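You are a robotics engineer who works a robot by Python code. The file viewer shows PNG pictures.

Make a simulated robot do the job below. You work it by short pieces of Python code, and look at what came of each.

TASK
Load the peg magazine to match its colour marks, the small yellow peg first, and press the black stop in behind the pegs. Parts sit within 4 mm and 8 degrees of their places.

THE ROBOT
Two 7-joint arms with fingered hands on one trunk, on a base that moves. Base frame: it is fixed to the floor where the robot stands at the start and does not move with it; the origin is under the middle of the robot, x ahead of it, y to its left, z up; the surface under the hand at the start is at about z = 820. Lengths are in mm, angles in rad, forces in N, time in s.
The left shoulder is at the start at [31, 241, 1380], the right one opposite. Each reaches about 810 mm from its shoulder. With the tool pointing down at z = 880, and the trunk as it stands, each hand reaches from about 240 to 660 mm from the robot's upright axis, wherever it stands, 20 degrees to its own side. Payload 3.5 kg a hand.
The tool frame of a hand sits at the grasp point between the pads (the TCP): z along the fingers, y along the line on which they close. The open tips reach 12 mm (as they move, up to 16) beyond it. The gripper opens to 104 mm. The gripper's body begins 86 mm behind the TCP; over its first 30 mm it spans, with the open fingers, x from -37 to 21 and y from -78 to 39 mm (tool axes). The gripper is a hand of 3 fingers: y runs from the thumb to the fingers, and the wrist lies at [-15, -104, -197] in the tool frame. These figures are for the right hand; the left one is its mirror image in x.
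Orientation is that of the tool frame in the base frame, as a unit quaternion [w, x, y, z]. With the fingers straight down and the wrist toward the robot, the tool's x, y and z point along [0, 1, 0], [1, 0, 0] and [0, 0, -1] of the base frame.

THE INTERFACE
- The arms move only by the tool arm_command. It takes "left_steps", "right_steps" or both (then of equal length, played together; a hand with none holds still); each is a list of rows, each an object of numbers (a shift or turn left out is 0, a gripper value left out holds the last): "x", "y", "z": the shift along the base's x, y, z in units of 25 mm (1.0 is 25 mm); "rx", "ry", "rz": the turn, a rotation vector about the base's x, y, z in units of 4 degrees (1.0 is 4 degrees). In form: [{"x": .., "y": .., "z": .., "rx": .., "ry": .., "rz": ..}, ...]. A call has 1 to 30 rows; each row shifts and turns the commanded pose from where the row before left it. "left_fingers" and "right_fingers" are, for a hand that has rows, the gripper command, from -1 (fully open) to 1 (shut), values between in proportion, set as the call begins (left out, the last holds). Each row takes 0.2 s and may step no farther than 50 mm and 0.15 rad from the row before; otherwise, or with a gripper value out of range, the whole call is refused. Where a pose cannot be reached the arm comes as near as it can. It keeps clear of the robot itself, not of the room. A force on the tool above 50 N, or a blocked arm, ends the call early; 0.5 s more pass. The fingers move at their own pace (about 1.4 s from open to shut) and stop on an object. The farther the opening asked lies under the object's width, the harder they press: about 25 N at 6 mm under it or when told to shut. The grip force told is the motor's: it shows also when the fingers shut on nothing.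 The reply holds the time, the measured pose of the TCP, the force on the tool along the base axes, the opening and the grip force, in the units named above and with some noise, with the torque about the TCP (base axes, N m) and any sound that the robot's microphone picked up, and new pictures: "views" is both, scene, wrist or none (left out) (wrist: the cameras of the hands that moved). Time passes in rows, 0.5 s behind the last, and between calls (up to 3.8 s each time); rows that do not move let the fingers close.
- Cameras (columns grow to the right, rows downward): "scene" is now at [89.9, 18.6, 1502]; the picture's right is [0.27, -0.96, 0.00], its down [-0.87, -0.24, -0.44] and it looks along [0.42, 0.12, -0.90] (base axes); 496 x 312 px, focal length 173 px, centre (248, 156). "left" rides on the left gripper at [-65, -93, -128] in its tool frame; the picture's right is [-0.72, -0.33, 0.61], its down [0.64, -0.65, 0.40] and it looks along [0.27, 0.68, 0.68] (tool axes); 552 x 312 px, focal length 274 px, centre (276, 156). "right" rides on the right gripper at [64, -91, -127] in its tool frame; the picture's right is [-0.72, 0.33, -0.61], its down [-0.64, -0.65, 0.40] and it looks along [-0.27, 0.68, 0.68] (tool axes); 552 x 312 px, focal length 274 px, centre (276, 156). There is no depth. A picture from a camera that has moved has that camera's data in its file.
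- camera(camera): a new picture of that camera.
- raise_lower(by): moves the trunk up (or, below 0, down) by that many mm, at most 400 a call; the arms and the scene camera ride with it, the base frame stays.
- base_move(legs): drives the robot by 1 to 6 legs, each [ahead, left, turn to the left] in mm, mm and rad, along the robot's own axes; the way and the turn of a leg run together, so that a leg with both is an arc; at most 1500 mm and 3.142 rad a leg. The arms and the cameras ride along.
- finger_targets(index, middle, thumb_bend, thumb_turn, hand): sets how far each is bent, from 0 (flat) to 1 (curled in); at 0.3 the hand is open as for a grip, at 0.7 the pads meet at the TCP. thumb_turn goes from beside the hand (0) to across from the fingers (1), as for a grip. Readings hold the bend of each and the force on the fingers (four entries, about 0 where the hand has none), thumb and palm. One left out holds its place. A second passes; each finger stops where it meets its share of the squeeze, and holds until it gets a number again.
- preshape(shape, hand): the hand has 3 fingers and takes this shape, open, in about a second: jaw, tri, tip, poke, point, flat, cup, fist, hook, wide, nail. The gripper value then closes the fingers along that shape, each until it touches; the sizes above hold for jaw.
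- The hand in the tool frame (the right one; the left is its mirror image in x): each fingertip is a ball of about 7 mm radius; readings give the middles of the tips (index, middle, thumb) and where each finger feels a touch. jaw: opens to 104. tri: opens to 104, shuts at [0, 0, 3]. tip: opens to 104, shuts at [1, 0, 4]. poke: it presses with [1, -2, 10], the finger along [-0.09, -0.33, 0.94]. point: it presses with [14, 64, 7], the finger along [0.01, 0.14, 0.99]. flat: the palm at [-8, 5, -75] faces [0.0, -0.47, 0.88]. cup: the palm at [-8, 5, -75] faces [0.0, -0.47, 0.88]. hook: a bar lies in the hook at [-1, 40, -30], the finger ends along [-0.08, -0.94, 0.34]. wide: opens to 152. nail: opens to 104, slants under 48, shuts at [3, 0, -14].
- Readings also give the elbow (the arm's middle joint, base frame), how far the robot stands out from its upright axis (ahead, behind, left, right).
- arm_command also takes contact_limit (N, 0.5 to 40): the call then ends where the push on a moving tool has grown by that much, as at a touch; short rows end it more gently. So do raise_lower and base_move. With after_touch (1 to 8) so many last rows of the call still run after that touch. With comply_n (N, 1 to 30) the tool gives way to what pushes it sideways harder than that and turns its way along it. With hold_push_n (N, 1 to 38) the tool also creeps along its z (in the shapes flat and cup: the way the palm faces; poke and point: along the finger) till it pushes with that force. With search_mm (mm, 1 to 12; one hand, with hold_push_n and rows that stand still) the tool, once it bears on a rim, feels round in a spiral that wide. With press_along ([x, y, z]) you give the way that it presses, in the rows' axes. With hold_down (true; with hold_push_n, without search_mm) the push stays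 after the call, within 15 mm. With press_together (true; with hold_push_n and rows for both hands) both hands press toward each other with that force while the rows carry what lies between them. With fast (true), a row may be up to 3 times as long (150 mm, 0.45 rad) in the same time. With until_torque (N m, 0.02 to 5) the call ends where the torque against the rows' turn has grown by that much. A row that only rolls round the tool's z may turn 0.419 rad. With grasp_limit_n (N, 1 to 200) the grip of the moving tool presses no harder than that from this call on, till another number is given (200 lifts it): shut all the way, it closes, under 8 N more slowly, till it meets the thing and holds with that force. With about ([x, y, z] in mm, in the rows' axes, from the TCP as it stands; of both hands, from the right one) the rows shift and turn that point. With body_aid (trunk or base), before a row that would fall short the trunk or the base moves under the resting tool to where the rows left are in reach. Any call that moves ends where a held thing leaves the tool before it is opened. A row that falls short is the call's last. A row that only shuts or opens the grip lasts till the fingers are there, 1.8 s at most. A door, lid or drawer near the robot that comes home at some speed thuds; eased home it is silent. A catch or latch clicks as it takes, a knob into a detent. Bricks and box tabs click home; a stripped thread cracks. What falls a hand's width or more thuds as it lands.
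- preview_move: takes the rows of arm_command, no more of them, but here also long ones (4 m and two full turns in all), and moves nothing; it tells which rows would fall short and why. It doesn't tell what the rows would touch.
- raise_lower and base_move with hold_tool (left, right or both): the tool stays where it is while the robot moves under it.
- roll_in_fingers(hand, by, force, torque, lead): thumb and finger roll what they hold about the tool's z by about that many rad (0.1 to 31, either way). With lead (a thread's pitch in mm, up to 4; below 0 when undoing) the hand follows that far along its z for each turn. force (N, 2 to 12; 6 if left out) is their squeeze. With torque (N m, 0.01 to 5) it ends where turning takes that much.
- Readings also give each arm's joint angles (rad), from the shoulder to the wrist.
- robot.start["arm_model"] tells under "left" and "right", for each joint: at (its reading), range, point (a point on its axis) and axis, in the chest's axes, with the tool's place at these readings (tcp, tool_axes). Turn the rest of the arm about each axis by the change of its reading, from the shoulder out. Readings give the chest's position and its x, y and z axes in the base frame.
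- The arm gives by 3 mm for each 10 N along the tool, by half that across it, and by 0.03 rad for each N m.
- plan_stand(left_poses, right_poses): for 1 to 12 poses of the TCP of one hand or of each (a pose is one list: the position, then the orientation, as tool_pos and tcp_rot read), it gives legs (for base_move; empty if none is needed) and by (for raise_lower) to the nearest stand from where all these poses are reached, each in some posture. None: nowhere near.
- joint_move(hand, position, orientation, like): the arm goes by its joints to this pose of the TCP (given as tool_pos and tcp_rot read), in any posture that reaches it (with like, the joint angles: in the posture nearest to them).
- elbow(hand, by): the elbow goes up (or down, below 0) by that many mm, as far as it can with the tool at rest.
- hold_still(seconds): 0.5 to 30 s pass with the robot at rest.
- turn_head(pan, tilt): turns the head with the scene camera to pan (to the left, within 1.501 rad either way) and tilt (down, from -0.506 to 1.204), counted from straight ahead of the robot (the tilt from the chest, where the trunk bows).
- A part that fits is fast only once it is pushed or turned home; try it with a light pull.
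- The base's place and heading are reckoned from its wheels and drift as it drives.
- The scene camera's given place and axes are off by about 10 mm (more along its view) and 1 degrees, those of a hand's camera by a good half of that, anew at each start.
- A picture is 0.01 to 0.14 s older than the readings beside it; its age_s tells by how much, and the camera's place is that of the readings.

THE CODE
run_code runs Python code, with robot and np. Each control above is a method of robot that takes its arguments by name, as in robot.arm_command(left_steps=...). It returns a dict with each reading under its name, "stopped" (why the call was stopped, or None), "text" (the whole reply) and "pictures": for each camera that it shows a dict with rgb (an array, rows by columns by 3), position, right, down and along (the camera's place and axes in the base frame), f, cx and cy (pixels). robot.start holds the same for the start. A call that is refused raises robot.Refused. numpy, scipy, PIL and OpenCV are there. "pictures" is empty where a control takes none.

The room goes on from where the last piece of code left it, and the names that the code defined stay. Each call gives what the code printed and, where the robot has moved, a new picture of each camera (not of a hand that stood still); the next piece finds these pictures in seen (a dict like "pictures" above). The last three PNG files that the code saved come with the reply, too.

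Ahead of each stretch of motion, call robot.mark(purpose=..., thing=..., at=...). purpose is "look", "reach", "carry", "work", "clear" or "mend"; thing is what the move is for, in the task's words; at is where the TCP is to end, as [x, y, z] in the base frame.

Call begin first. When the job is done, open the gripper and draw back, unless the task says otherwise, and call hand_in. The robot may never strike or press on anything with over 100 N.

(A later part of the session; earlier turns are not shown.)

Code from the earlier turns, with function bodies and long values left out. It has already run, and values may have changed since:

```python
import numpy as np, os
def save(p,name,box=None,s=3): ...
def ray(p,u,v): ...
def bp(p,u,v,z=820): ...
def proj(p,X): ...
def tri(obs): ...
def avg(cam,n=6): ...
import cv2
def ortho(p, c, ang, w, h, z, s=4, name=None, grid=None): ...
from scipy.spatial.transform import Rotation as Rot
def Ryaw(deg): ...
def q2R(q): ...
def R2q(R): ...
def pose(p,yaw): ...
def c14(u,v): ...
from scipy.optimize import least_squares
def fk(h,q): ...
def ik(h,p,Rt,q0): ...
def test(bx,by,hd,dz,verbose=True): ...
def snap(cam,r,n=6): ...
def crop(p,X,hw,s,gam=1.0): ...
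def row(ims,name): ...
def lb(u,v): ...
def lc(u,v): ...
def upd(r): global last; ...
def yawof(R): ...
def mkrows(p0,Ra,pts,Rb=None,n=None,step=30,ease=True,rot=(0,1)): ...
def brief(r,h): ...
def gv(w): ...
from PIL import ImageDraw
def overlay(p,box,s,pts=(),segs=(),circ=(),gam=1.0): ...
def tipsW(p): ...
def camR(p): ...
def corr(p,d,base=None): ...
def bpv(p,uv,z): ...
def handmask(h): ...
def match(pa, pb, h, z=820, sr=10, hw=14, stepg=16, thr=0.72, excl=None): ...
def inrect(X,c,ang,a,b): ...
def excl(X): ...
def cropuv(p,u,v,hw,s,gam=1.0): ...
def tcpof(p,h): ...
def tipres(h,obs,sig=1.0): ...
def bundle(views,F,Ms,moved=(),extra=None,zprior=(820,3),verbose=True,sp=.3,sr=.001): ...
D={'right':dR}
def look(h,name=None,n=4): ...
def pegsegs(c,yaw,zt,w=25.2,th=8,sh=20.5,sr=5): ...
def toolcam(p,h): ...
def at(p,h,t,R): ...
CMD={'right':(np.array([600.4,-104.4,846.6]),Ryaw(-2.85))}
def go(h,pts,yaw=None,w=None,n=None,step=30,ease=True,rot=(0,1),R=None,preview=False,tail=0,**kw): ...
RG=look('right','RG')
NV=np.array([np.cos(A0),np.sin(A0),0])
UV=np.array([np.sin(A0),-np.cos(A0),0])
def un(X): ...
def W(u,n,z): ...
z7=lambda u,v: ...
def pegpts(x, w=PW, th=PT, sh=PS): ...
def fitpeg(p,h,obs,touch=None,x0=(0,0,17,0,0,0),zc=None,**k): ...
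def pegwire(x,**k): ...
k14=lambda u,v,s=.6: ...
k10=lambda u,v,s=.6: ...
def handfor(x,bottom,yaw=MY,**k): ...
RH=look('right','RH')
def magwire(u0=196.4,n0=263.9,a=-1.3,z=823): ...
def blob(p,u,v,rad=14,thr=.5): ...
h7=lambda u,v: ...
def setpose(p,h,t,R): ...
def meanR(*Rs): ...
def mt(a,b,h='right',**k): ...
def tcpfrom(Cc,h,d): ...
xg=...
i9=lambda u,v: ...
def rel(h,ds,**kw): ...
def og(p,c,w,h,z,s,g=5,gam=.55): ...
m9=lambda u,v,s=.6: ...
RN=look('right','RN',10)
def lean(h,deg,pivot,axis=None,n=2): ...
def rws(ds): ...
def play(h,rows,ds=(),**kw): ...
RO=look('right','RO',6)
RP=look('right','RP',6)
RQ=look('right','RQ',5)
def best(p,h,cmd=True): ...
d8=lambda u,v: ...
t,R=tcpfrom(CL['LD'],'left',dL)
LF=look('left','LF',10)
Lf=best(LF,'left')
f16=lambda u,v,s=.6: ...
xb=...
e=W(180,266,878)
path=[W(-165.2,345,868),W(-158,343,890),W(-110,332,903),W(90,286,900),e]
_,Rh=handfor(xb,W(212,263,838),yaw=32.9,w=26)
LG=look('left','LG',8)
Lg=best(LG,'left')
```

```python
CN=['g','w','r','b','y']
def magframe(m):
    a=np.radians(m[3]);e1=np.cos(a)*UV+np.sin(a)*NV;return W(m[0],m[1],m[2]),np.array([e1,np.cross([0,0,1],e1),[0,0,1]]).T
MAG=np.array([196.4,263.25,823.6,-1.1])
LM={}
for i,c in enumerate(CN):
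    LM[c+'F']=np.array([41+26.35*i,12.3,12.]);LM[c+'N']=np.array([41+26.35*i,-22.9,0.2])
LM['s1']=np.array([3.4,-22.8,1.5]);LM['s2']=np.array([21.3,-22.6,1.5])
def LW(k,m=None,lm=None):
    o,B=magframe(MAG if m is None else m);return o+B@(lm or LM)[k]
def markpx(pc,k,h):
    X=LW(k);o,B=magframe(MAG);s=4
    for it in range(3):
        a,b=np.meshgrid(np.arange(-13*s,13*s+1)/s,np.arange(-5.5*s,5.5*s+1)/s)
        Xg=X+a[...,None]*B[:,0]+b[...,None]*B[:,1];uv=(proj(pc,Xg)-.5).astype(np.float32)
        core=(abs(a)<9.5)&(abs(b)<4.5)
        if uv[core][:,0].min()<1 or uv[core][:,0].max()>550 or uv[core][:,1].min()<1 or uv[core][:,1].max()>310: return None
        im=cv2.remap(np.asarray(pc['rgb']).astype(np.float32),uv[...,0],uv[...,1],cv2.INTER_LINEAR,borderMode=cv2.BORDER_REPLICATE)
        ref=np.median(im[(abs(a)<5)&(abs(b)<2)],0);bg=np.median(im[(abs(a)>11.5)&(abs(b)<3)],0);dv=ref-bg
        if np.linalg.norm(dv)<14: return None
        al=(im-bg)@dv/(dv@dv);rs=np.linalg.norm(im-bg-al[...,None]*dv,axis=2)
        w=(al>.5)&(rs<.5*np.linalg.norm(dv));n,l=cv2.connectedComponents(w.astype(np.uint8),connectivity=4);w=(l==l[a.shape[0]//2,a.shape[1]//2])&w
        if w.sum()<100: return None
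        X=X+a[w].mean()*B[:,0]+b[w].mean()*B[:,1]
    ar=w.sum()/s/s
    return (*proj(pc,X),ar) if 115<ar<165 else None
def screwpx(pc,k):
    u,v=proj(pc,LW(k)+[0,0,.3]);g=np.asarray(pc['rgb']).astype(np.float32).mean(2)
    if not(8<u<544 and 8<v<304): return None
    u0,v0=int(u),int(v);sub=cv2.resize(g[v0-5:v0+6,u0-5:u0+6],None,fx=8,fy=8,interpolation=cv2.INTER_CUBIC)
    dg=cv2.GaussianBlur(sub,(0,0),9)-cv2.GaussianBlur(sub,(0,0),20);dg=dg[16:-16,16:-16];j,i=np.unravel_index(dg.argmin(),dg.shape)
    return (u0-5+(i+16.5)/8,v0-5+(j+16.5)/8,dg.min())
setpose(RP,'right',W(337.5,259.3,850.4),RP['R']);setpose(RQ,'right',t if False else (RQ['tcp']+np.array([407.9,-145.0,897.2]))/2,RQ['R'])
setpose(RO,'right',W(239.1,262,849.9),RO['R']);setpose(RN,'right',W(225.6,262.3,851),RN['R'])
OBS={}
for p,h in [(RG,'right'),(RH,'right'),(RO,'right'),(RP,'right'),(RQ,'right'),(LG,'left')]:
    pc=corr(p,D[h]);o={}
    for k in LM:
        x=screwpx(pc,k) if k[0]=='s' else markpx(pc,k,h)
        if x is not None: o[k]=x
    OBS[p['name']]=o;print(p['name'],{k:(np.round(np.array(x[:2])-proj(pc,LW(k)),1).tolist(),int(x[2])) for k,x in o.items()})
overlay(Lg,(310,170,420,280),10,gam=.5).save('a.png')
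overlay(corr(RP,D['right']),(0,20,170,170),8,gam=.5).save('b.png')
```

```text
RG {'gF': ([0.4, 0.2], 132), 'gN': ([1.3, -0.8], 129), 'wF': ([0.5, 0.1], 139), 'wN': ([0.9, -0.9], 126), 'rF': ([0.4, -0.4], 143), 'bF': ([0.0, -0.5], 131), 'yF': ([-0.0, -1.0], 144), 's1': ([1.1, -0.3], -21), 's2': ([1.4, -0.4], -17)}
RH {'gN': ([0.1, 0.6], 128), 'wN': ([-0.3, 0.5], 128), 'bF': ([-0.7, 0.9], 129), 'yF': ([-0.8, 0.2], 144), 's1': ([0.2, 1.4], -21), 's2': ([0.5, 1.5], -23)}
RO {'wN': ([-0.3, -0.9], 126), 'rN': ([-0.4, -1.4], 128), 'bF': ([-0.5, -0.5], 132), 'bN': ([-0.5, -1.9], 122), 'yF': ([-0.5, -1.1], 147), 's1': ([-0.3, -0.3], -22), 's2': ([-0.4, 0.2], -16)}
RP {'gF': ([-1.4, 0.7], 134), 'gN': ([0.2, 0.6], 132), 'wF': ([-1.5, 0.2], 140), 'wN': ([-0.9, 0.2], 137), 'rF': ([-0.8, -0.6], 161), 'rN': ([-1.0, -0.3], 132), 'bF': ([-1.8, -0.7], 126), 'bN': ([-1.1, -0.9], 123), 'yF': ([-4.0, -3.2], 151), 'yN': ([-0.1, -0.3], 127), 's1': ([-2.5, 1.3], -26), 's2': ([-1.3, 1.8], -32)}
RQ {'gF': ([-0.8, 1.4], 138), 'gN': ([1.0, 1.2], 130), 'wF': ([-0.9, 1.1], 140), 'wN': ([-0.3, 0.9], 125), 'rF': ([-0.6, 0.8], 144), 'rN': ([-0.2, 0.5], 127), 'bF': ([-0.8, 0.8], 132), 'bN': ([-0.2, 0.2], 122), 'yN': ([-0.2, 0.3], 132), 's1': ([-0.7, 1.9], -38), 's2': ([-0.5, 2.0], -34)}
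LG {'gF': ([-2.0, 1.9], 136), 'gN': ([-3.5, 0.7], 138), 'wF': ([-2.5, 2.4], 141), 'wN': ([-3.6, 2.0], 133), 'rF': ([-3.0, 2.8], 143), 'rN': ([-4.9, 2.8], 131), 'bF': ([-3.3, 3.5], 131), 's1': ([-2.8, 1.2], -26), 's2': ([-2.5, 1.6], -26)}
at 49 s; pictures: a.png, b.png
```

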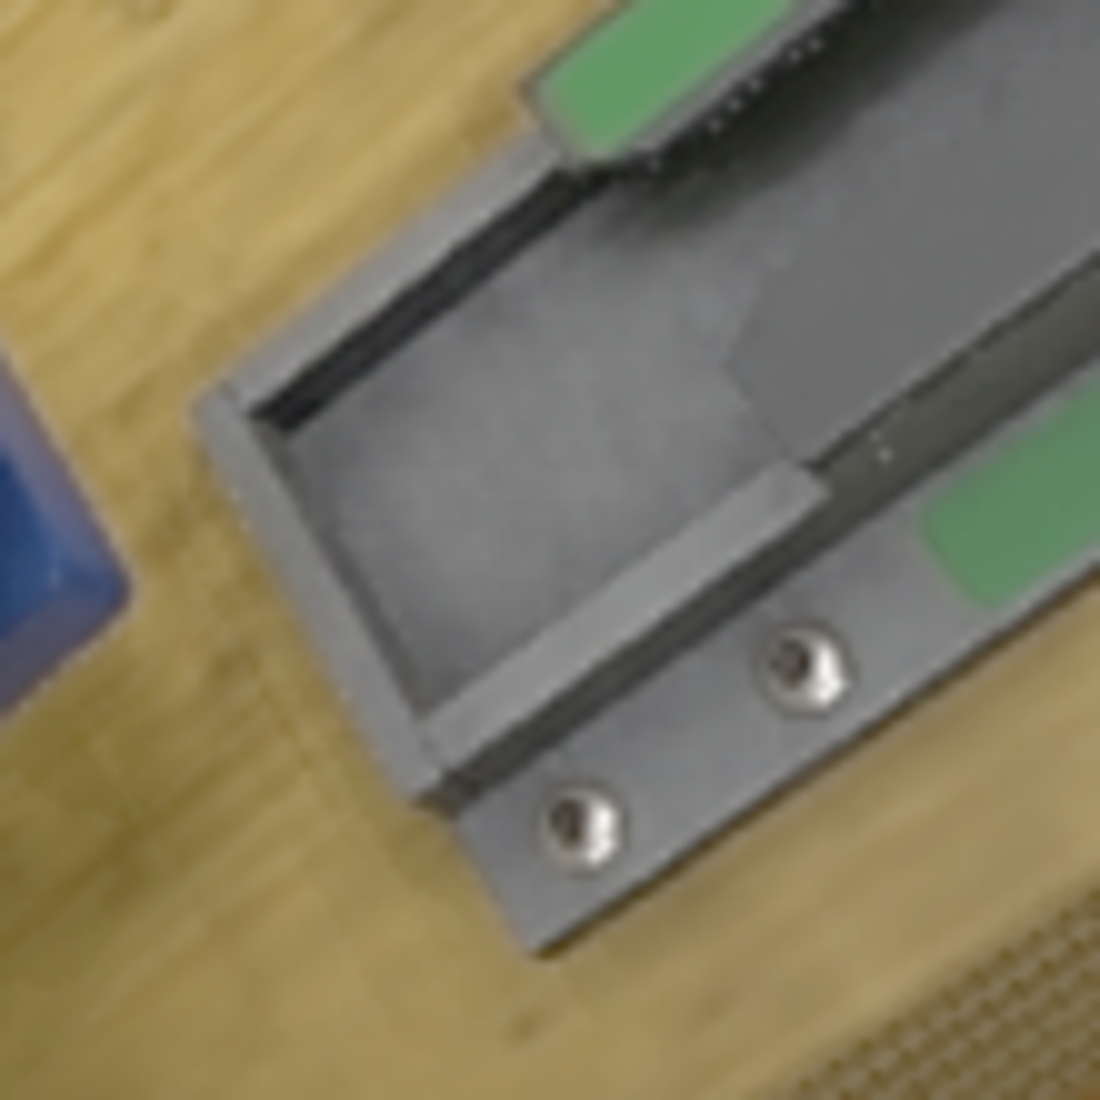

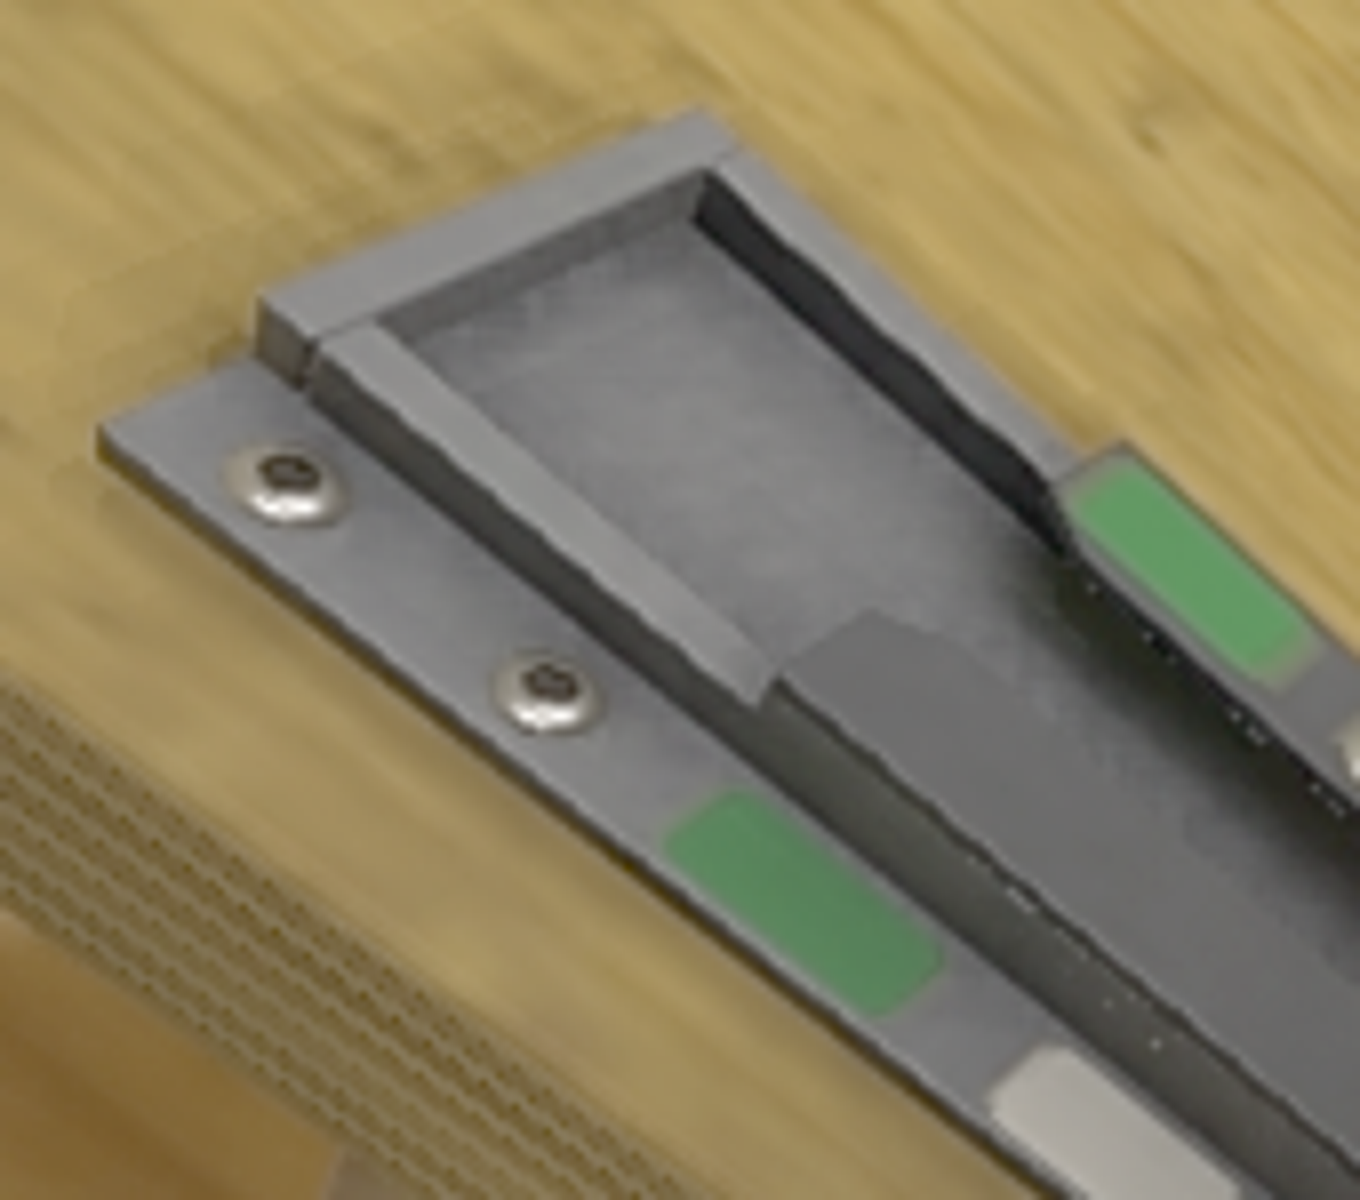

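```python
g10=lambda u,v:(310+u/10,170+v/10);p8=lambda u,v:(u/8,20+v/8)
del OBS['RP']['yF'];del OBS['RP']['rF']
OBS['LG'].update(iFL=g10(246,416),fFL=g10(285,440),iNL=g10(413,722),oFL=g10(187,412),oNL=g10(408,800),oNR=g10(835,490),flNL=g10(535,950),lipN=g10(812,465),lipF=g10(515,92))
OBS['RP'].update(iFL=p8(707,167),fFL=p8(690,220),iNL=p8(376,318),oFL=p8(703,102),oNL=p8(258,293),bNL=p8(252,352),flNL=p8(98,425),oNR=p8(755,708),lipN=p8(778,675),lipF=p8(1122,438))
OBS['RG'].update(iFL=z7(410,128),fFL=z7(392,152),iNL=z7(250,322),oFL=z7(398,80),flNL=z7(103,428),oNR=z7(478,532),lipN=z7(493,532),lipF=z7(668,266))
OBS['RH'].update(iFL=h7(397,228),iNL=h7(285,427),oFL=h7(383,180),oNR=h7(503,643),lipN=h7(530,636))
def model(v):
    hw,wt,hz,al,lz,ow,fb,a0,p,bF,bN,s1,s2,sb,sz,aw=v
    L=dict(iFL=[0,hw,hz],fFL=[0,hw,0],iNL=[0,-hw,hz],oFL=[-wt,hw+wt,hz],oNL=[-wt,-hw-wt,hz],bNL=[-wt,-hw-wt,0],oNR=[aw,-hw-wt,hz],flNL=[-wt,fb,0],lipN=[al,-ow,lz],lipF=[al,ow,lz],s1=[s1,sb,sz],s2=[s2,sb,sz])
    for i,c in enumerate(CN): L[c+'F']=[a0+p*i,bF,lz+.1];L[c+'N']=[a0+p*i,bN,.1]
    return {k:np.array(x,float) for k,x in L.items()}
VW={p['name']:(p,h) for p,h in [(RG,'right'),(RH,'right'),(RO,'right'),(RP,'right'),(RQ,'right'),(LG,'left')]}
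def fitmag():
    names=list(VW);nv=len(names)
    def f(x):
        m=x[:4];L=model(x[4:20]);res=[x[20:]];o,B=magframe(m)
        for i,n in enumerate(names):
            p,h=VW[n];e=x[20+6*i:26+6*i]*np.r_[[.002]*3,[.6]*3]+x[20+6*nv+(0 if h=='right' else 6):][:6]*np.r_[[.003]*3,[.7 if h=='right' else 1.5]*3]
            pc=corr(p,D[h]+e)
            for k,uv in OBS[n].items(): res.append((proj(pc,o+B@L[k])-uv[:2])/(.35 if len(uv)>2 else .5))
        return np.concatenate(res)
    s=least_squares(f,np.r_[MAG,13.5,4,6.2,31,12,17.3,-27.5,41,26.35,12.3,-22.9,3.4,21.3,-22.7,1.5,31,np.zeros(6*nv+12)])
    sd=np.sqrt(np.diag(np.linalg.inv(s.jac.T@s.jac)));print(s.cost,len(s.fun));print(s.x[:4],sd[:4]);print(dict(zip('hw,wt,hz,al,lz,ow,fb,a0,p,bF,bN,s1,s2,sb,sz,aw'.split(','),s.x[4:20].round(2).tolist())));print(s.x[-12:])
    return s.x
xm=fitmag();MAG=xm[:4].copy();MV=xm[4:20].copy();LM=model(MV)
xb=fitpeg(LG,'left',dict(tmp=f16(478,135),bmp=f16(622,188),tmm=f16(750,612),bmm=f16(862,632),tpm=f16(325,965),bpm=f16(462,998)),touch=(5.4,1.5,3),w=25.5,x0=(3,1,17,0,0,0))
overlay(toolcam(LG,'left'),(255,180,335,260),12,segs=pegwire(xb,w=25.5),gam=.5).save('a.png')
```

```text
51.108758057591 216
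[195.767 262.221 823.187  -1.103] [0.792 0.994 1.25  0.147]
{'hw': 13.34, 'wt': 3.8, 'hz': 6.73, 'al': 31.19, 'lz': 11.54, 'ow': 17.3, 'fb': -26.94, 'a0': 41.33, 'p': 26.13, 'bF': 12.48, 'bN': -22.16, 's1': 3.69, 's2': 21.84, 'sb': -22.5, 'sz': 1.53, 'aw': 31.04}
[-0.842 -0.817  0.676 -0.272 -0.395  0.037 -0.423  0.501 -0.455  0.696 -0.299 -0.379]
peg [ 4.1  1.8 18.3  0.6 -6.3 -1.4] sd [0.4 0.5 0.8 1.3 1.3 0.8] res [ 1.8 -1.2 -1.1 -2.1  0.1 -0.8  1.   0.7  0.   2.1 -1.   1.1 -0.9 -0.9] bottom [ 3.3  1.7 26.2]
at 49 s; pictures: a.png
```

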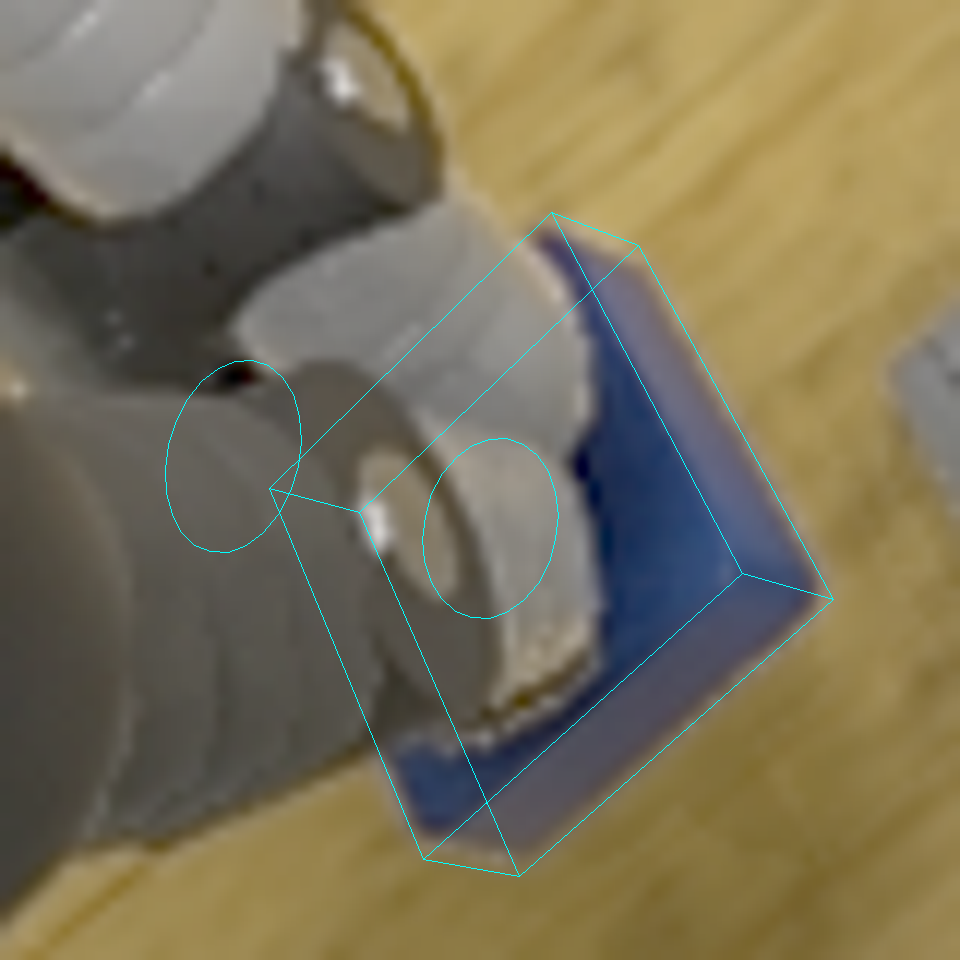

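```python
from scipy.spatial import ConvexHull
from scipy.ndimage import map_coordinates
from matplotlib.path import Path
```

```text
Traceback (most recent call last):
  File "code57", line 4, in <module>
    from matplotlib.path import Path
ModuleNotFoundError: No module named 'matplotlib'
at 49 s; pictures: none, as the robot has not moved
```

```python
from scipy.spatial import ConvexHull
from scipy.ndimage import map_coordinates
def rsq(w,rc,l=None):
    l=l or w;o=[]
    for k,(i,j) in enumerate([(1,1),(-1,1),(-1,-1),(1,-1)]):
        for t in np.linspace(0,np.pi/2,5)+k*np.pi/2: o.append([i*(l/2-rc)+rc*np.cos(t),j*(w/2-rc)+rc*np.sin(t),0])
    return np.array(o)
def outl(T,x,w,th,rc,bev=.35,l=None):
    R=Rot.from_rotvec(np.radians(x[3:6])).as_matrix();s=rsq(w-bev,rc,(l or w)-bev)
    top=proj(T,x[:3]+(s+[0,0,bev/2])@R.T);bot=proj(T,x[:3]+(s+[0,0,th-bev/2])@R.T);a=np.r_[top,bot]
    return a[ConvexHull(a).vertices],top,bot
def sdist(poly,q):
    a=poly;b=np.roll(poly,-1,0);d=b-a;t=np.clip(((q[:,None]-a)*d).sum(2)/np.maximum((d*d).sum(1),1e-9),0,1)
    e=q[:,None]-(a+t[...,None]*d);ds=np.linalg.norm(e,axis=2);i=ds.argmin(1);k=np.arange(len(q))
    cr=d[i,0]*e[k,i,1]-d[i,1]*e[k,i,0];ar=np.sum(a[:,0]*b[:,1]-a[:,1]*b[:,0]);return -np.sign(cr*ar)*ds[k,i]
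def samp(poly,step=1.5):
    a=np.r_[poly,poly[:1]];s=np.r_[0,np.cumsum(np.linalg.norm(np.diff(a,axis=0),axis=1))];t=np.arange(0,s[-1],step)
    f=lambda t:np.c_[np.interp(t%s[-1],s,a[:,0]),np.interp(t%s[-1],s,a[:,1])]
    p=f(t);d=f(t+.7)-f(t-.7);d/=np.linalg.norm(d,axis=1)[:,None];return p,np.c_[d[:,1],-d[:,0]]
def edgept(im,p,nn,rng):
    t=np.arange(-rng-1,rng+1.01,.2);tg=np.c_[-nn[:,1],nn[:,0]];pr=0
    for o in (-.8,0,.8):
        X=p[:,None]+t[None,:,None]*nn[:,None]+o*tg[:,None]-.5
        pr=pr+np.stack([map_coordinates(im[...,c],[X[...,1],X[...,0]],order=3,mode='nearest') for c in range(3)],-1)
    dv=(pr[:,10:]-pr[:,:-10])/3;lum=dv@[.3,.59,.11];g=np.sqrt(lum**2+.25*((dv-lum[...,None])**2).sum(2));tt=t[5:-5]
    i=g.argmax(1);return p+tt[i][:,None]*nn,g.max(1),(i>0)&(i<len(tt)-1)
def fingermask(T,tips,h,extra=2.5):
    def occ(q):
        o=np.zeros(len(q),bool)
        for i,tp in enumerate(np.array(tips)):
            sg=1 if h=='right' else -1
            for s in np.arange(0,40,3.):
                c=tp+(np.array([0,.35,-.93]) if i<2 else np.array([0,-.45,-.89]))*s
                rad=(7+(s*.12+.8 if i==2 else 0))*T['f']/((c-T['position'])@T['along'])
                o|=np.linalg.norm(q-proj(T,c),axis=1)<rad+extra
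        return o
    return occ
def fitsil(p,h,x0,touch=None,w=25.9,th=8,rc=2,l=None,ts=.6,zc=None,name='a.png',keep=None,inner=True,box=None):
    T=toolcam(p,h);im=np.asarray(p['rgb']).astype(float);im=255*(im/255)**.7;x=np.array(x0,float);occ=fingermask(T,p['tips'],h)
    for rng in (3,2,1.5,1.2):
        hull,top,bot=outl(T,x,w,th,rc,l=l)
        a,nn=samp(hull);q,g,ok=edgept(im,a,nn,rng);ok&=~occ(a)&(g>8)
        if keep: ok&=keep(a)
        q=q[ok]
        a,nn=samp(top);q2,g2,ok=edgept(im,a,nn,min(rng,1.6));ok&=~occ(a)&(g2>6)&(sdist(hull,a)<-3)&inner
        if keep: ok&=keep(a)
        q2=q2[ok]
        def f(x):
            hull,top,bot=outl(T,x,w,th,rc,l=l);e=np.r_[sdist(hull,q)/.7,sdist(top,q2)/1.3 if len(q2) else []];res=[e/np.sqrt(1+e*e/2)]
            R=Rot.from_rotvec(np.radians(x[3:6])).as_matrix()
            if touch is not None: res.append((R.T@(np.array(touch)-x[:3]))[:2]/ts)
            if zc is not None: res.append([(x[2]-zc[0])/zc[1]])
            return np.concatenate(res)
        s=least_squares(f,x,diff_step=None,x_scale=[1,1,1,3,3,3]);x=s.x
    sd=np.sqrt(np.diag(np.linalg.inv(s.jac.T@s.jac)));bt=pegpts(x,th=th)[0]['bot']
    print('peg',x.round(1),'sd',sd.round(1),'n',len(q),len(q2),'rms %.2f'%np.sqrt(np.mean(s.fun**2)),'tail',s.fun[-2:].round(1),'bottom',bt.round(1))
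    box=box or ((255,180,335,260) if h=='left' else (217,175,297,255));sc=11
    o=overlay(T,box,sc,gam=.5);d=ImageDraw.Draw(o);hull,top,bot=outl(T,x,w,th,rc,l=l)
    for pl in (hull,top): d.line([tuple(v) for v in (np.r_[pl,pl[:1]]-box[:2])*sc],fill=(0,255,255))
    for v in (np.r_[q,q2]-box[:2])*sc: d.ellipse([v[0]-2,v[1]-2,v[0]+2,v[1]+2],fill=(255,0,0))
    if name:o.save(name)
    return x
xb2=fitsil(LG,'left',xb,touch=(5.2,1.5,3))
fitsil(LG,'left',xb,touch=None,name=None)
fitsil(RG,'right',xg,touch=(-1.5,.1,3.6),name='b.png');
```

```text
peg [ 4.3  2.  18.1 -1.3 -4.8 -1.6] sd [0.3 0.5 0.9 1.2 1.2 0.7] n 51 32 rms 0.26 tail [-0.6 -0.3] bottom [ 3.6  2.2 26.1]
peg [ 5.8  4.1 22.2 -0.1 -5.4 -1.6] sd [0.7 1.  1.9 1.4 1.3 0.8] n 50 32 rms 0.14 tail [-0. -0.] bottom [ 5.   4.1 30.2]
peg [-1.2 -2.  13.8 11.7  1.1  3.5] sd [0.3 0.4 0.7 1.8 1.1 0.9] n 40 24 rms 0.30 tail [ 0. -0.] bottom [-1.  -3.6 21.6]
at 49 s; pictures: a.png, b.png
```

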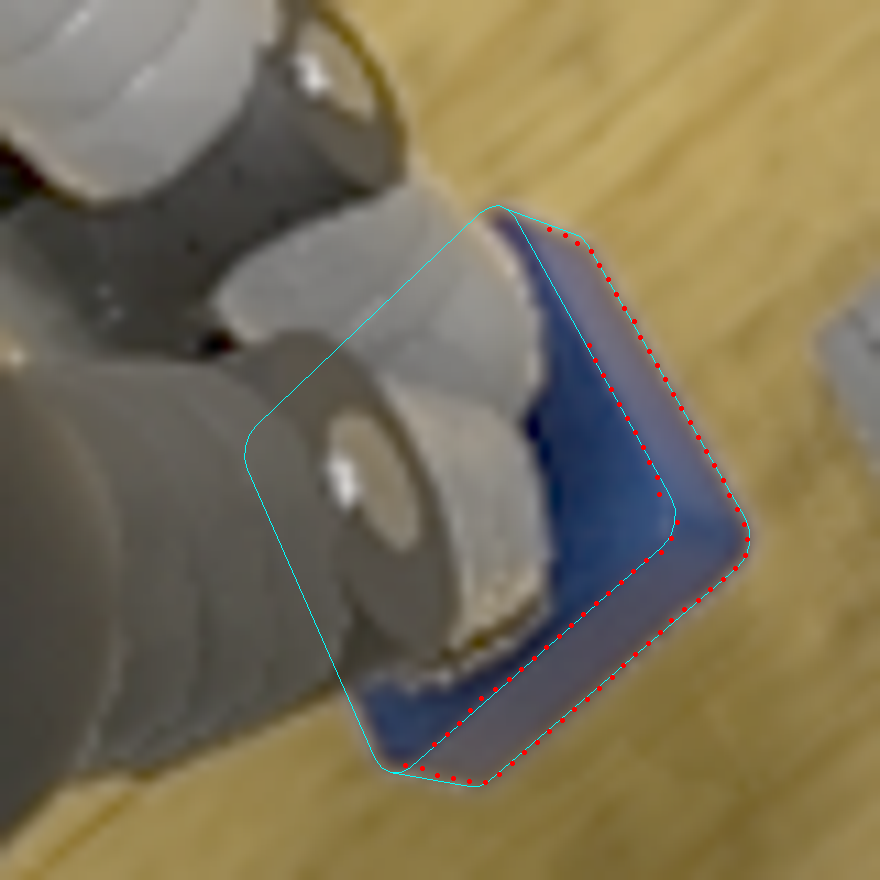

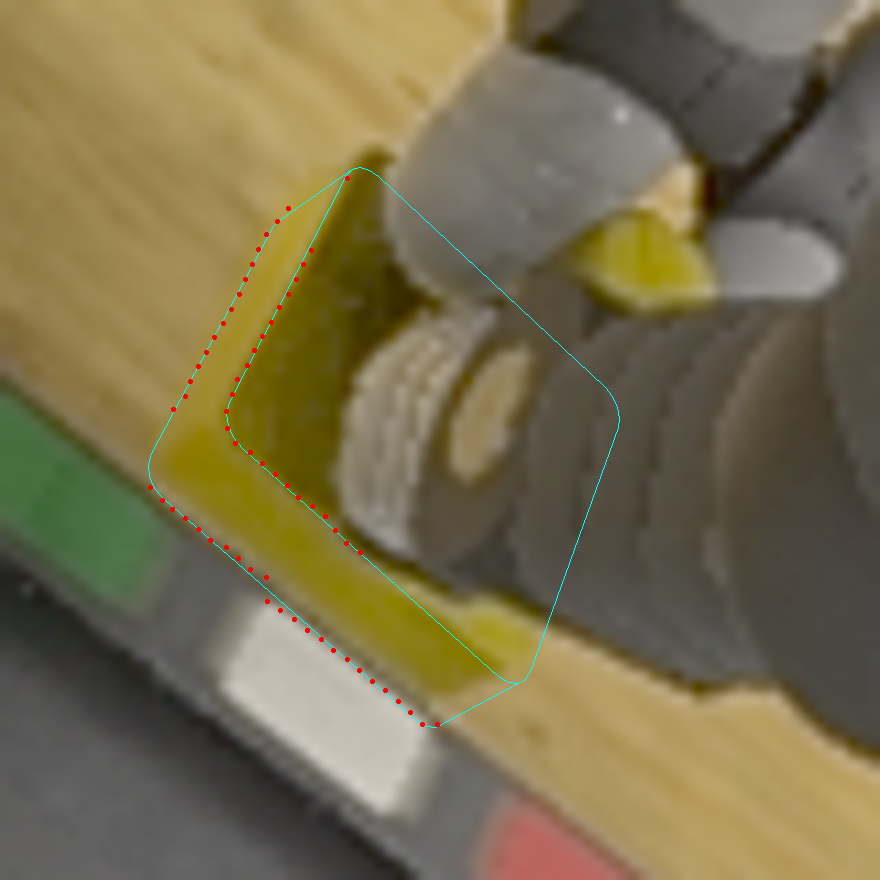

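```python
def toM(X): o,B=magframe(MAG);return (np.asarray(X)-o)@B
def frM(a): o,B=magframe(MAG);return o+B@np.asarray(a,float)
def pnp(p,h,extra=None,sp=1.5,sr=.003,show=True):
    pc=corr(p,D[h]);e=np.zeros(6)
    for it in range(2):
        pc=corr(p,D[h]+e);o={};occ=fingermask(toolcam(p,h),p['tips'],h,6)
        for k in LM:
            if k in('s1','s2'): x=screwpx(pc,k);x=x if x and x[2]<-12 else None
            elif k[0] in CN and len(k)==2: x=markpx(pc,k,h)
            else: x=None
            if x is not None and not occ(np.array([x[:2]]))[0]: o[k]=x[:2]
        o.update(extra or {})
        def f(x):
            c=corr(p,D[h]+x*np.r_[[sr]*3,[sp]*3]);r=np.concatenate([(proj(c,LW(k))-uv)/.4 for k,uv in o.items()]);return np.r_[x,r/np.sqrt(1+r*r/6)]
        s=least_squares(f,np.zeros(6));e=s.x*np.r_[[sr]*3,[sp]*3]
    c=corr(p,D[h]+e);t,R=tcpfrom(c,h,D[h])
    if show: print('pnp',list(o),'rms px %.2f'%(0.4*np.sqrt(np.mean(s.fun[6:]**2))),'tcpM',toM(t).round(2),'vs pose',toM(p['tcp']).round(2),'yaw %.2f'%yawof(R),'dR',np.degrees(un(Rot.from_matrix(R@p['R'].T).as_rotvec())).round(2))
    return c,t,R
MYAW=34+MAG[3]
def pegstate(t,R,x,th=8):
    d,Rp=pegpts(np.array(x,float),th=th);Rw=R@Rp;e=Rot.from_matrix(Rw@Ryaw(MYAW).T).as_rotvec()
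    b=toM(t+R@d['bot']);e=np.degrees(e@magframe(MAG)[1]);print('peg bottom (a,b,z)',b.round(2),'rot about (a,b,z)',e.round(1));return b,e
def aim(h,t,R,x,target,leanb=0,th=8):
    # commanded pose that brings the foot's bottom centre to target (magazine frame)
    d,Rp=pegpts(np.array(x,float),th=th);B=magframe(MAG)[1]
    Rd=Rot.from_rotvec(-B[:,1]*np.radians(leanb)).as_matrix()@Ryaw(MYAW)@Rp.T;td=frM(target)-Rd@d['bot']
    p0,Ra=CMD[h];return p0+td-t,Rd@R.T@Ra
c,t,R=pnp(LG,'left',extra={k:v for k,v in OBS['LG'].items() if len(v)==2})
xb2=np.array([4.4,2.1,18.3,-.7,-5.1,-1.6])
pegstate(t,R,xb2)
tp,Rh=aim('left',t,R,xb2,(15.5,0,10),leanb=2)
print(un(tp),yawof(Rh),un(Rh[:,2]))
go('left',[tp+W(-6,0,10),tp],R=Rh,n=5,preview=True)
print(robot.preview_move(left_steps=mkrows(*CMD['left'],[tp,tp+W(0,0,-10),tp+W(105,-2,-10)],Rot.from_rotvec(-NV*np.radians(4)).as_matrix()@Rh,n=12))['text'])
```

```text
pnp ['s1', 's2', 'gF', 'gN', 'wF', 'wN', 'rF', 'rN', 'bF', 'iFL', 'fFL', 'iNL', 'oFL', 'oNL', 'oNR', 'flNL', 'lipN', 'lipF'] rms px 0.31 tcpM [-13.86   2.24  54.07] vs pose [-15.37   3.17  54.52] yaw 32.50 dR [-0.08 -0.09  0.06]
peg bottom (a,b,z) [-18.36   6.19  28.14] rot about (a,b,z) [ 4.5 -3.3  1.1]
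[214.313 261.074 859.987] 31.286712947292553 [-0.058 -0.003 -0.998]
5 every row is in reach
left fingertips at the last pose, as now bent (base frame): [[340.0, -36.0, 856.0], [339.0, -17.0, 855.0], [330.0, -35.0, 856.0]]
every row is in reach
left fingertips at the last pose, as now bent (base frame): [[397.0, -125.0, 846.0], [396.0, -105.0, 845.0], [388.0, -124.0, 846.0]]
at 49 s; pictures: scene
```

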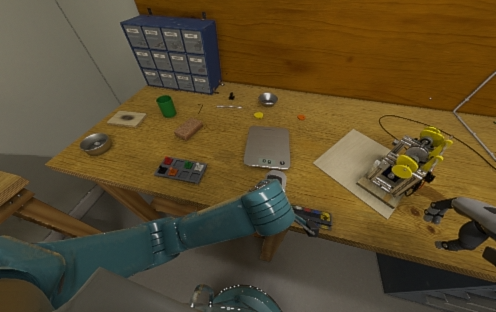

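```python
robot.mark(purpose="carry",thing="blue peg",at=[float(v) for v in tp.round()])
r=go('left',[tp+W(-6,0,9),tp],R=Rh,n=5)
LH=look('left','LH',8);Lh=best(LH,'left')
c,t,R=pnp(LH,'left')
def touchc(r,h):
    tp=np.array(r[h+'_fingertips']);ff=r[h+'_finger forces'];on=[i for i,j in enumerate((0,1,4)) if ff[j]>.8]
    tc=r.get(h+'_touch');pts=np.array([x for x in tc if x is not None])
    f=lambda c:np.r_[[np.linalg.norm(c-tp[i,:2])-10.2 for i in on],[min(0,np.linalg.norm(c-tp[i,:2])-11.3) for i in range(3) if i not in on],.3*(c-tp[on,:2].mean(0))]
    return np.r_[least_squares(f,pts[:,:2].mean(0)).x,tp[on,2].mean()]
tc=touchc(r,'left');print(tc)
xb3=fitsil(LH,'left',xb2,touch=tc,zc=(18.2,.8),name='a.png')
pegstate(t,R,xb3)
def magw():
    hw,wt,hz,al,lz,ow,fb=MV[:7];Q=lambda *a:frM(a)
    return [[Q(al,hw,hz),Q(0,hw,hz),Q(0,-hw,hz),Q(al,-hw,hz)],[Q(al,hw+wt,hz),Q(-wt,hw+wt,hz),Q(-wt,-hw-wt,hz),Q(al,-hw-wt,hz)],[Q(159,ow,lz),Q(al,ow,lz),Q(al,9,lz)],[Q(159,-ow,lz),Q(al,-ow,lz),Q(al,-9,lz)],[Q(-wt,-ow,0),Q(-wt,fb,0),Q(159,fb,0)]]
overlay(c,(250,150,400,290),7,segs=magw(),gam=.55).save('b.png')
```

```text
left t 50.0 stopped None pos [336.7, -31.9, 858.7] yaw 31.30 z [-0.042  0.047 -0.998] F [-0.7, 0.2, -0.3] T [0.02, 0.01, 0.0] w 0.1 gf 5.9
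   tips [[-6.2, 1.1, 2.8], [10.9, 10.0, 3.5], [0.3, -7.2, 2.8]] ff [0.1, 5.4, 0.1, 0.0, 5.4, 0.0] q [0.541, 0.007, -1.004, 2.014, -0.239, -1.925, 0.899]
    left_touch [None, [7.6, 5.6, 3.8], [1.1, -2.4, 3.1]]
  look left [336.26 -31.82 859.68] yaw 31.45 z [-0.041  0.045 -0.998]
pnp ['s1', 's2', 'gF', 'gN', 'wF', 'wN', 'rF', 'rN', 'bF', 'bN', 'yN'] rms px 0.20 tcpM [20.04 -0.99 35.33] vs pose [18.73 -0.74 36.27] yaw 31.51 dR [-0.03 -0.08  0.16]
[5.6  1.4  3.15]
peg [ 4.1  1.8 17.9  1.  -3.8 -2.1] sd [0.2 0.3 0.6 1.4 1.2 0.8] n 48 21 rms 0.48 tail [-1.1 -0.3] bottom [ 3.6  1.7 25.9]
peg bottom (a,b,z) [14.98  0.57  9.66] rot about (a,b,z) [-1.5 -0.4  0.7]
at 50 s; pictures: scene, left, a.png, b.png
```

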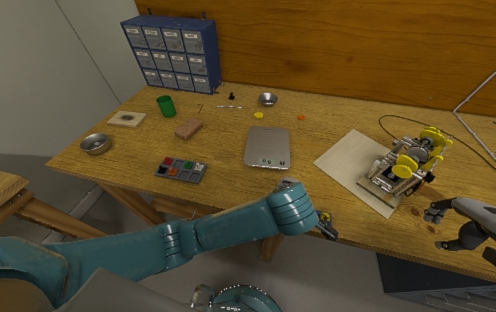

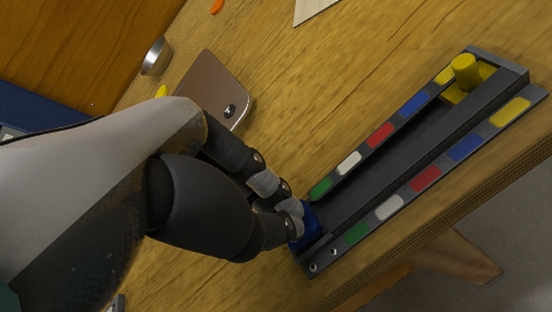

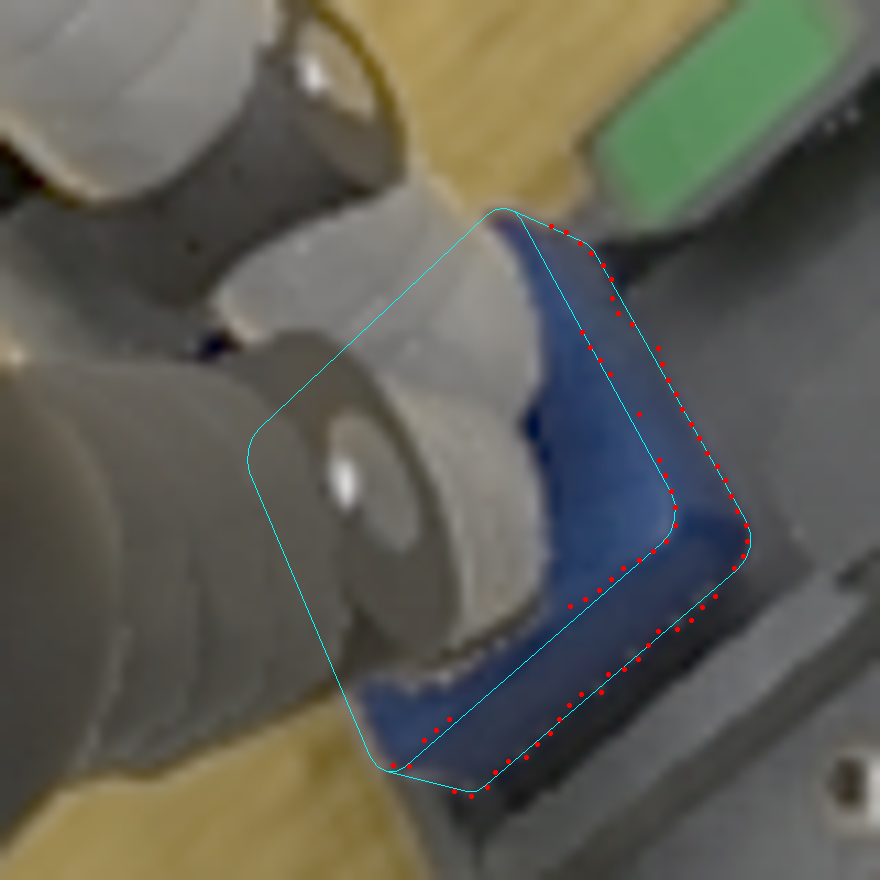

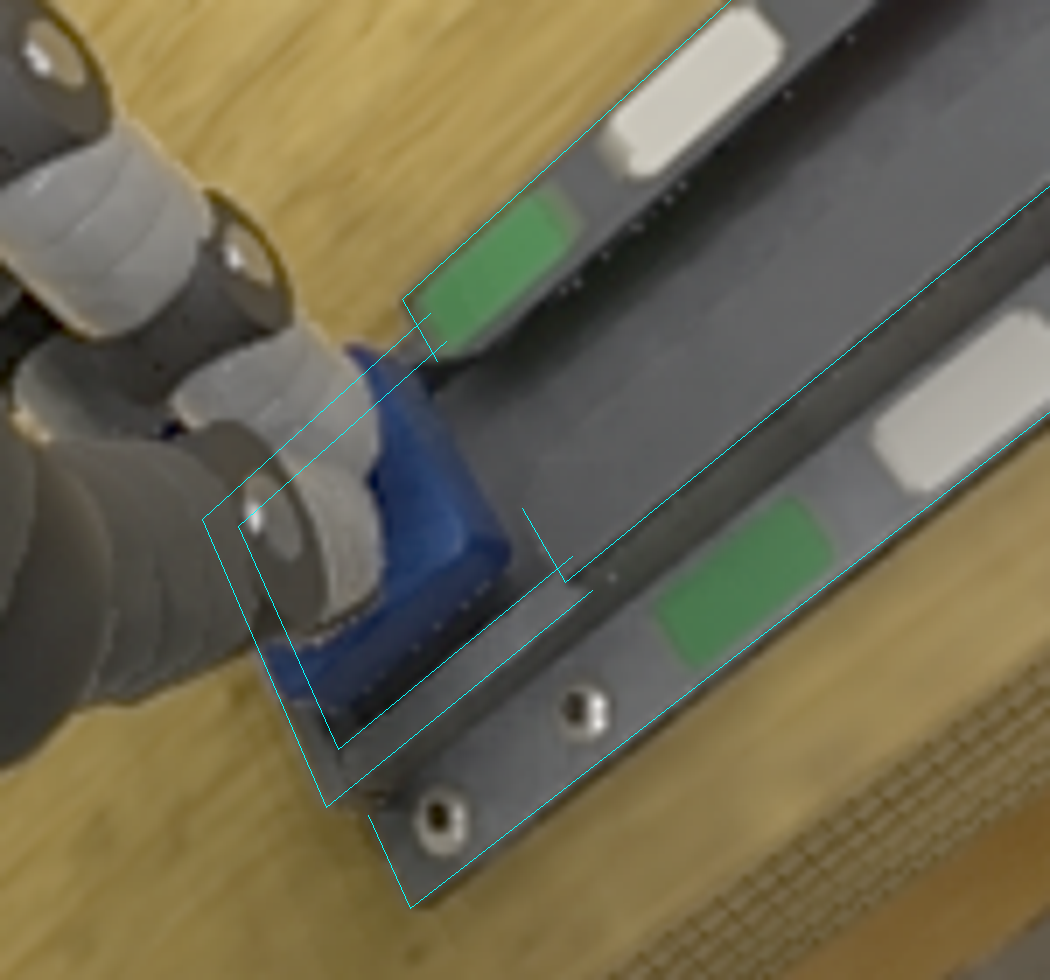

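```python
robot.mark(purpose="carry",thing="blue peg",at=[float(v) for v in (tp+W(0,-.8,-10)).round()])
r=rel('left',[(.3,-.8,0,-.4),(0,0,0),(0,0,0),(0,0,0),(0,0,0),(0,0,0)],hold_push_n=2.5,press_along=[0,0,-1])
LI=look('left','LI',6);Li=best(LI,'left',False)
c,t,R=pnp(LI,'left');pegstate(t,R,xb2)
overlay(c,(250,170,370,280),9,gam=.5).save('a.png')
```

```text
left t 51.5 stopped None pos [336.7, -31.9, 856.5] yaw 30.79 z [-0.042  0.044 -0.998] F [-0.6, -0.6, 2.3] T [0.02, 0.02, -0.01] w 0.2 gf 8.3
   tips [[-4.8, -0.3, 2.5], [11.0, 8.9, 3.2], [-0.4, -7.9, 2.6]] ff [0.0, 5.9, 0.0, 0.1, 7.6, 0.1] q [0.534, 0.012, -1.009, 2.016, -0.239, -1.915, 0.899]
    left_mean force [-0.59, -0.49, 1.77]
    left_touch [None, [8.3, 5.6, 2.0], [1.0, -2.5, 3.0]]
    right_mean force [-0.16, 0.0, -0.47]
   un [214.7 261.3 856.5] cmd [214.7 261.3 856.5] Fun [ 0.2 -0.8  2.3]
  look left [335.58 -32.31 855.89] yaw 30.90 z [-0.041  0.044 -0.998]
pnp ['s1', 's2', 'gF', 'gN', 'wF', 'wN', 'rF', 'rN', 'bF', 'bN', 'yN'] rms px 0.20 tcpM [20.7  -2.47 32.87] vs pose [18.84 -1.14 33.01] yaw 30.99 dR [-0.05 -0.1   0.14]
peg bottom (a,b,z) [15.57 -0.44  6.83] rot about (a,b,z) [-0.1 -1.8 -0.3]
at 51 s; pictures: scene, a.png
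```

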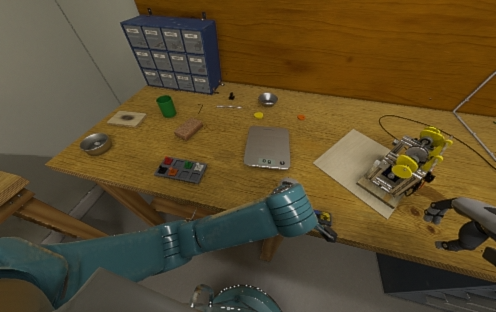

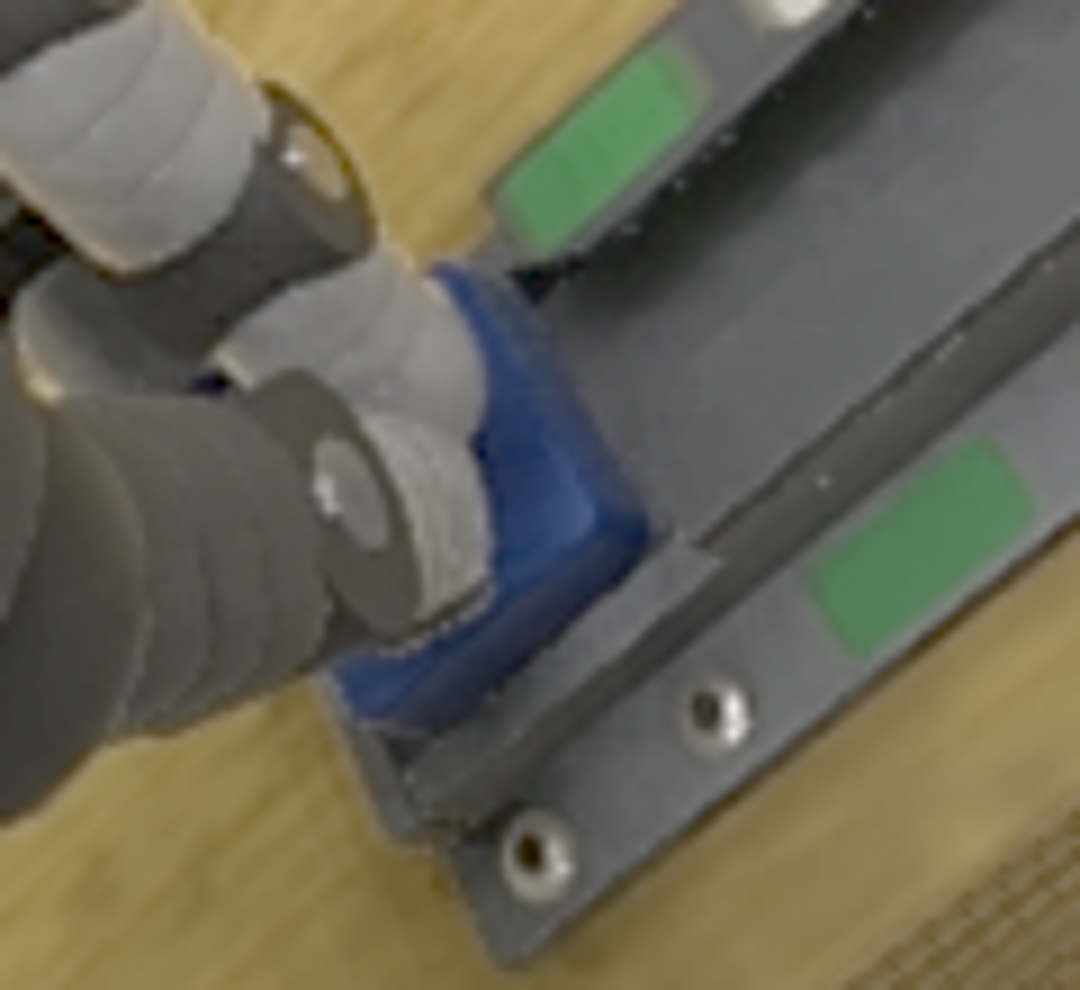

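```python
r=rel('left',[(0,.2,0),(0,.2,0,.15),(0,.2,0,.15),(0,.2,0),(0,0,0),(0,0,0),(0,0,0)],hold_push_n=2.5,press_along=[0,0,-1])
LI=look('left','LI',6);Li=best(LI,'left',False)
c,t,R=pnp(LI,'left');pegstate(t,R,xb2)
overlay(c,(250,170,370,280),9,gam=.5).save('a.png')
```

```text
left t 53.4 stopped None pos [336.6, -31.2, 856.5] yaw 30.79 z [-0.042  0.044 -0.998] F [-1.7, -1.8, 2.8] T [0.01, -0.01, 0.01] w 0.0 gf 7.9
   tips [[-4.8, -0.3, 2.5], [11.0, 8.9, 3.2], [-0.4, -7.9, 2.6]] ff [0.0, 4.6, 0.0, 0.0, 7.9, 0.0] q [0.536, 0.01, -1.005, 2.012, -0.237, -1.913, 0.897]
    left_mean force [-1.07, -1.48, 2.34]
    left_touch [None, [8.7, 4.8, 3.0], [0.6, -2.9, 2.8]]
    right_mean force [0.14, 0.01, 0.29]
   un [214.1 261.6 856.5] cmd [214.1 261.6 856.5] Fun [ 0.5 -2.4  2.8]
  look left [335.9  -33.35 856.73] yaw 30.89 z [-0.039  0.044 -0.998]
pnp ['s1', 's2', 'gF', 'gN', 'wF', 'wN', 'rF', 'rN', 'bF', 'bN', 'yN'] rms px 0.23 tcpM [20.84 -1.6  33.16] vs pose [19.04 -1.14 33.43] yaw 31.00 dR [-0.02 -0.08  0.16]
peg bottom (a,b,z) [15.72  0.45  7.12] rot about (a,b,z) [ 0.  -1.8 -0.3]
at 53 s; pictures: scene, a.png
```

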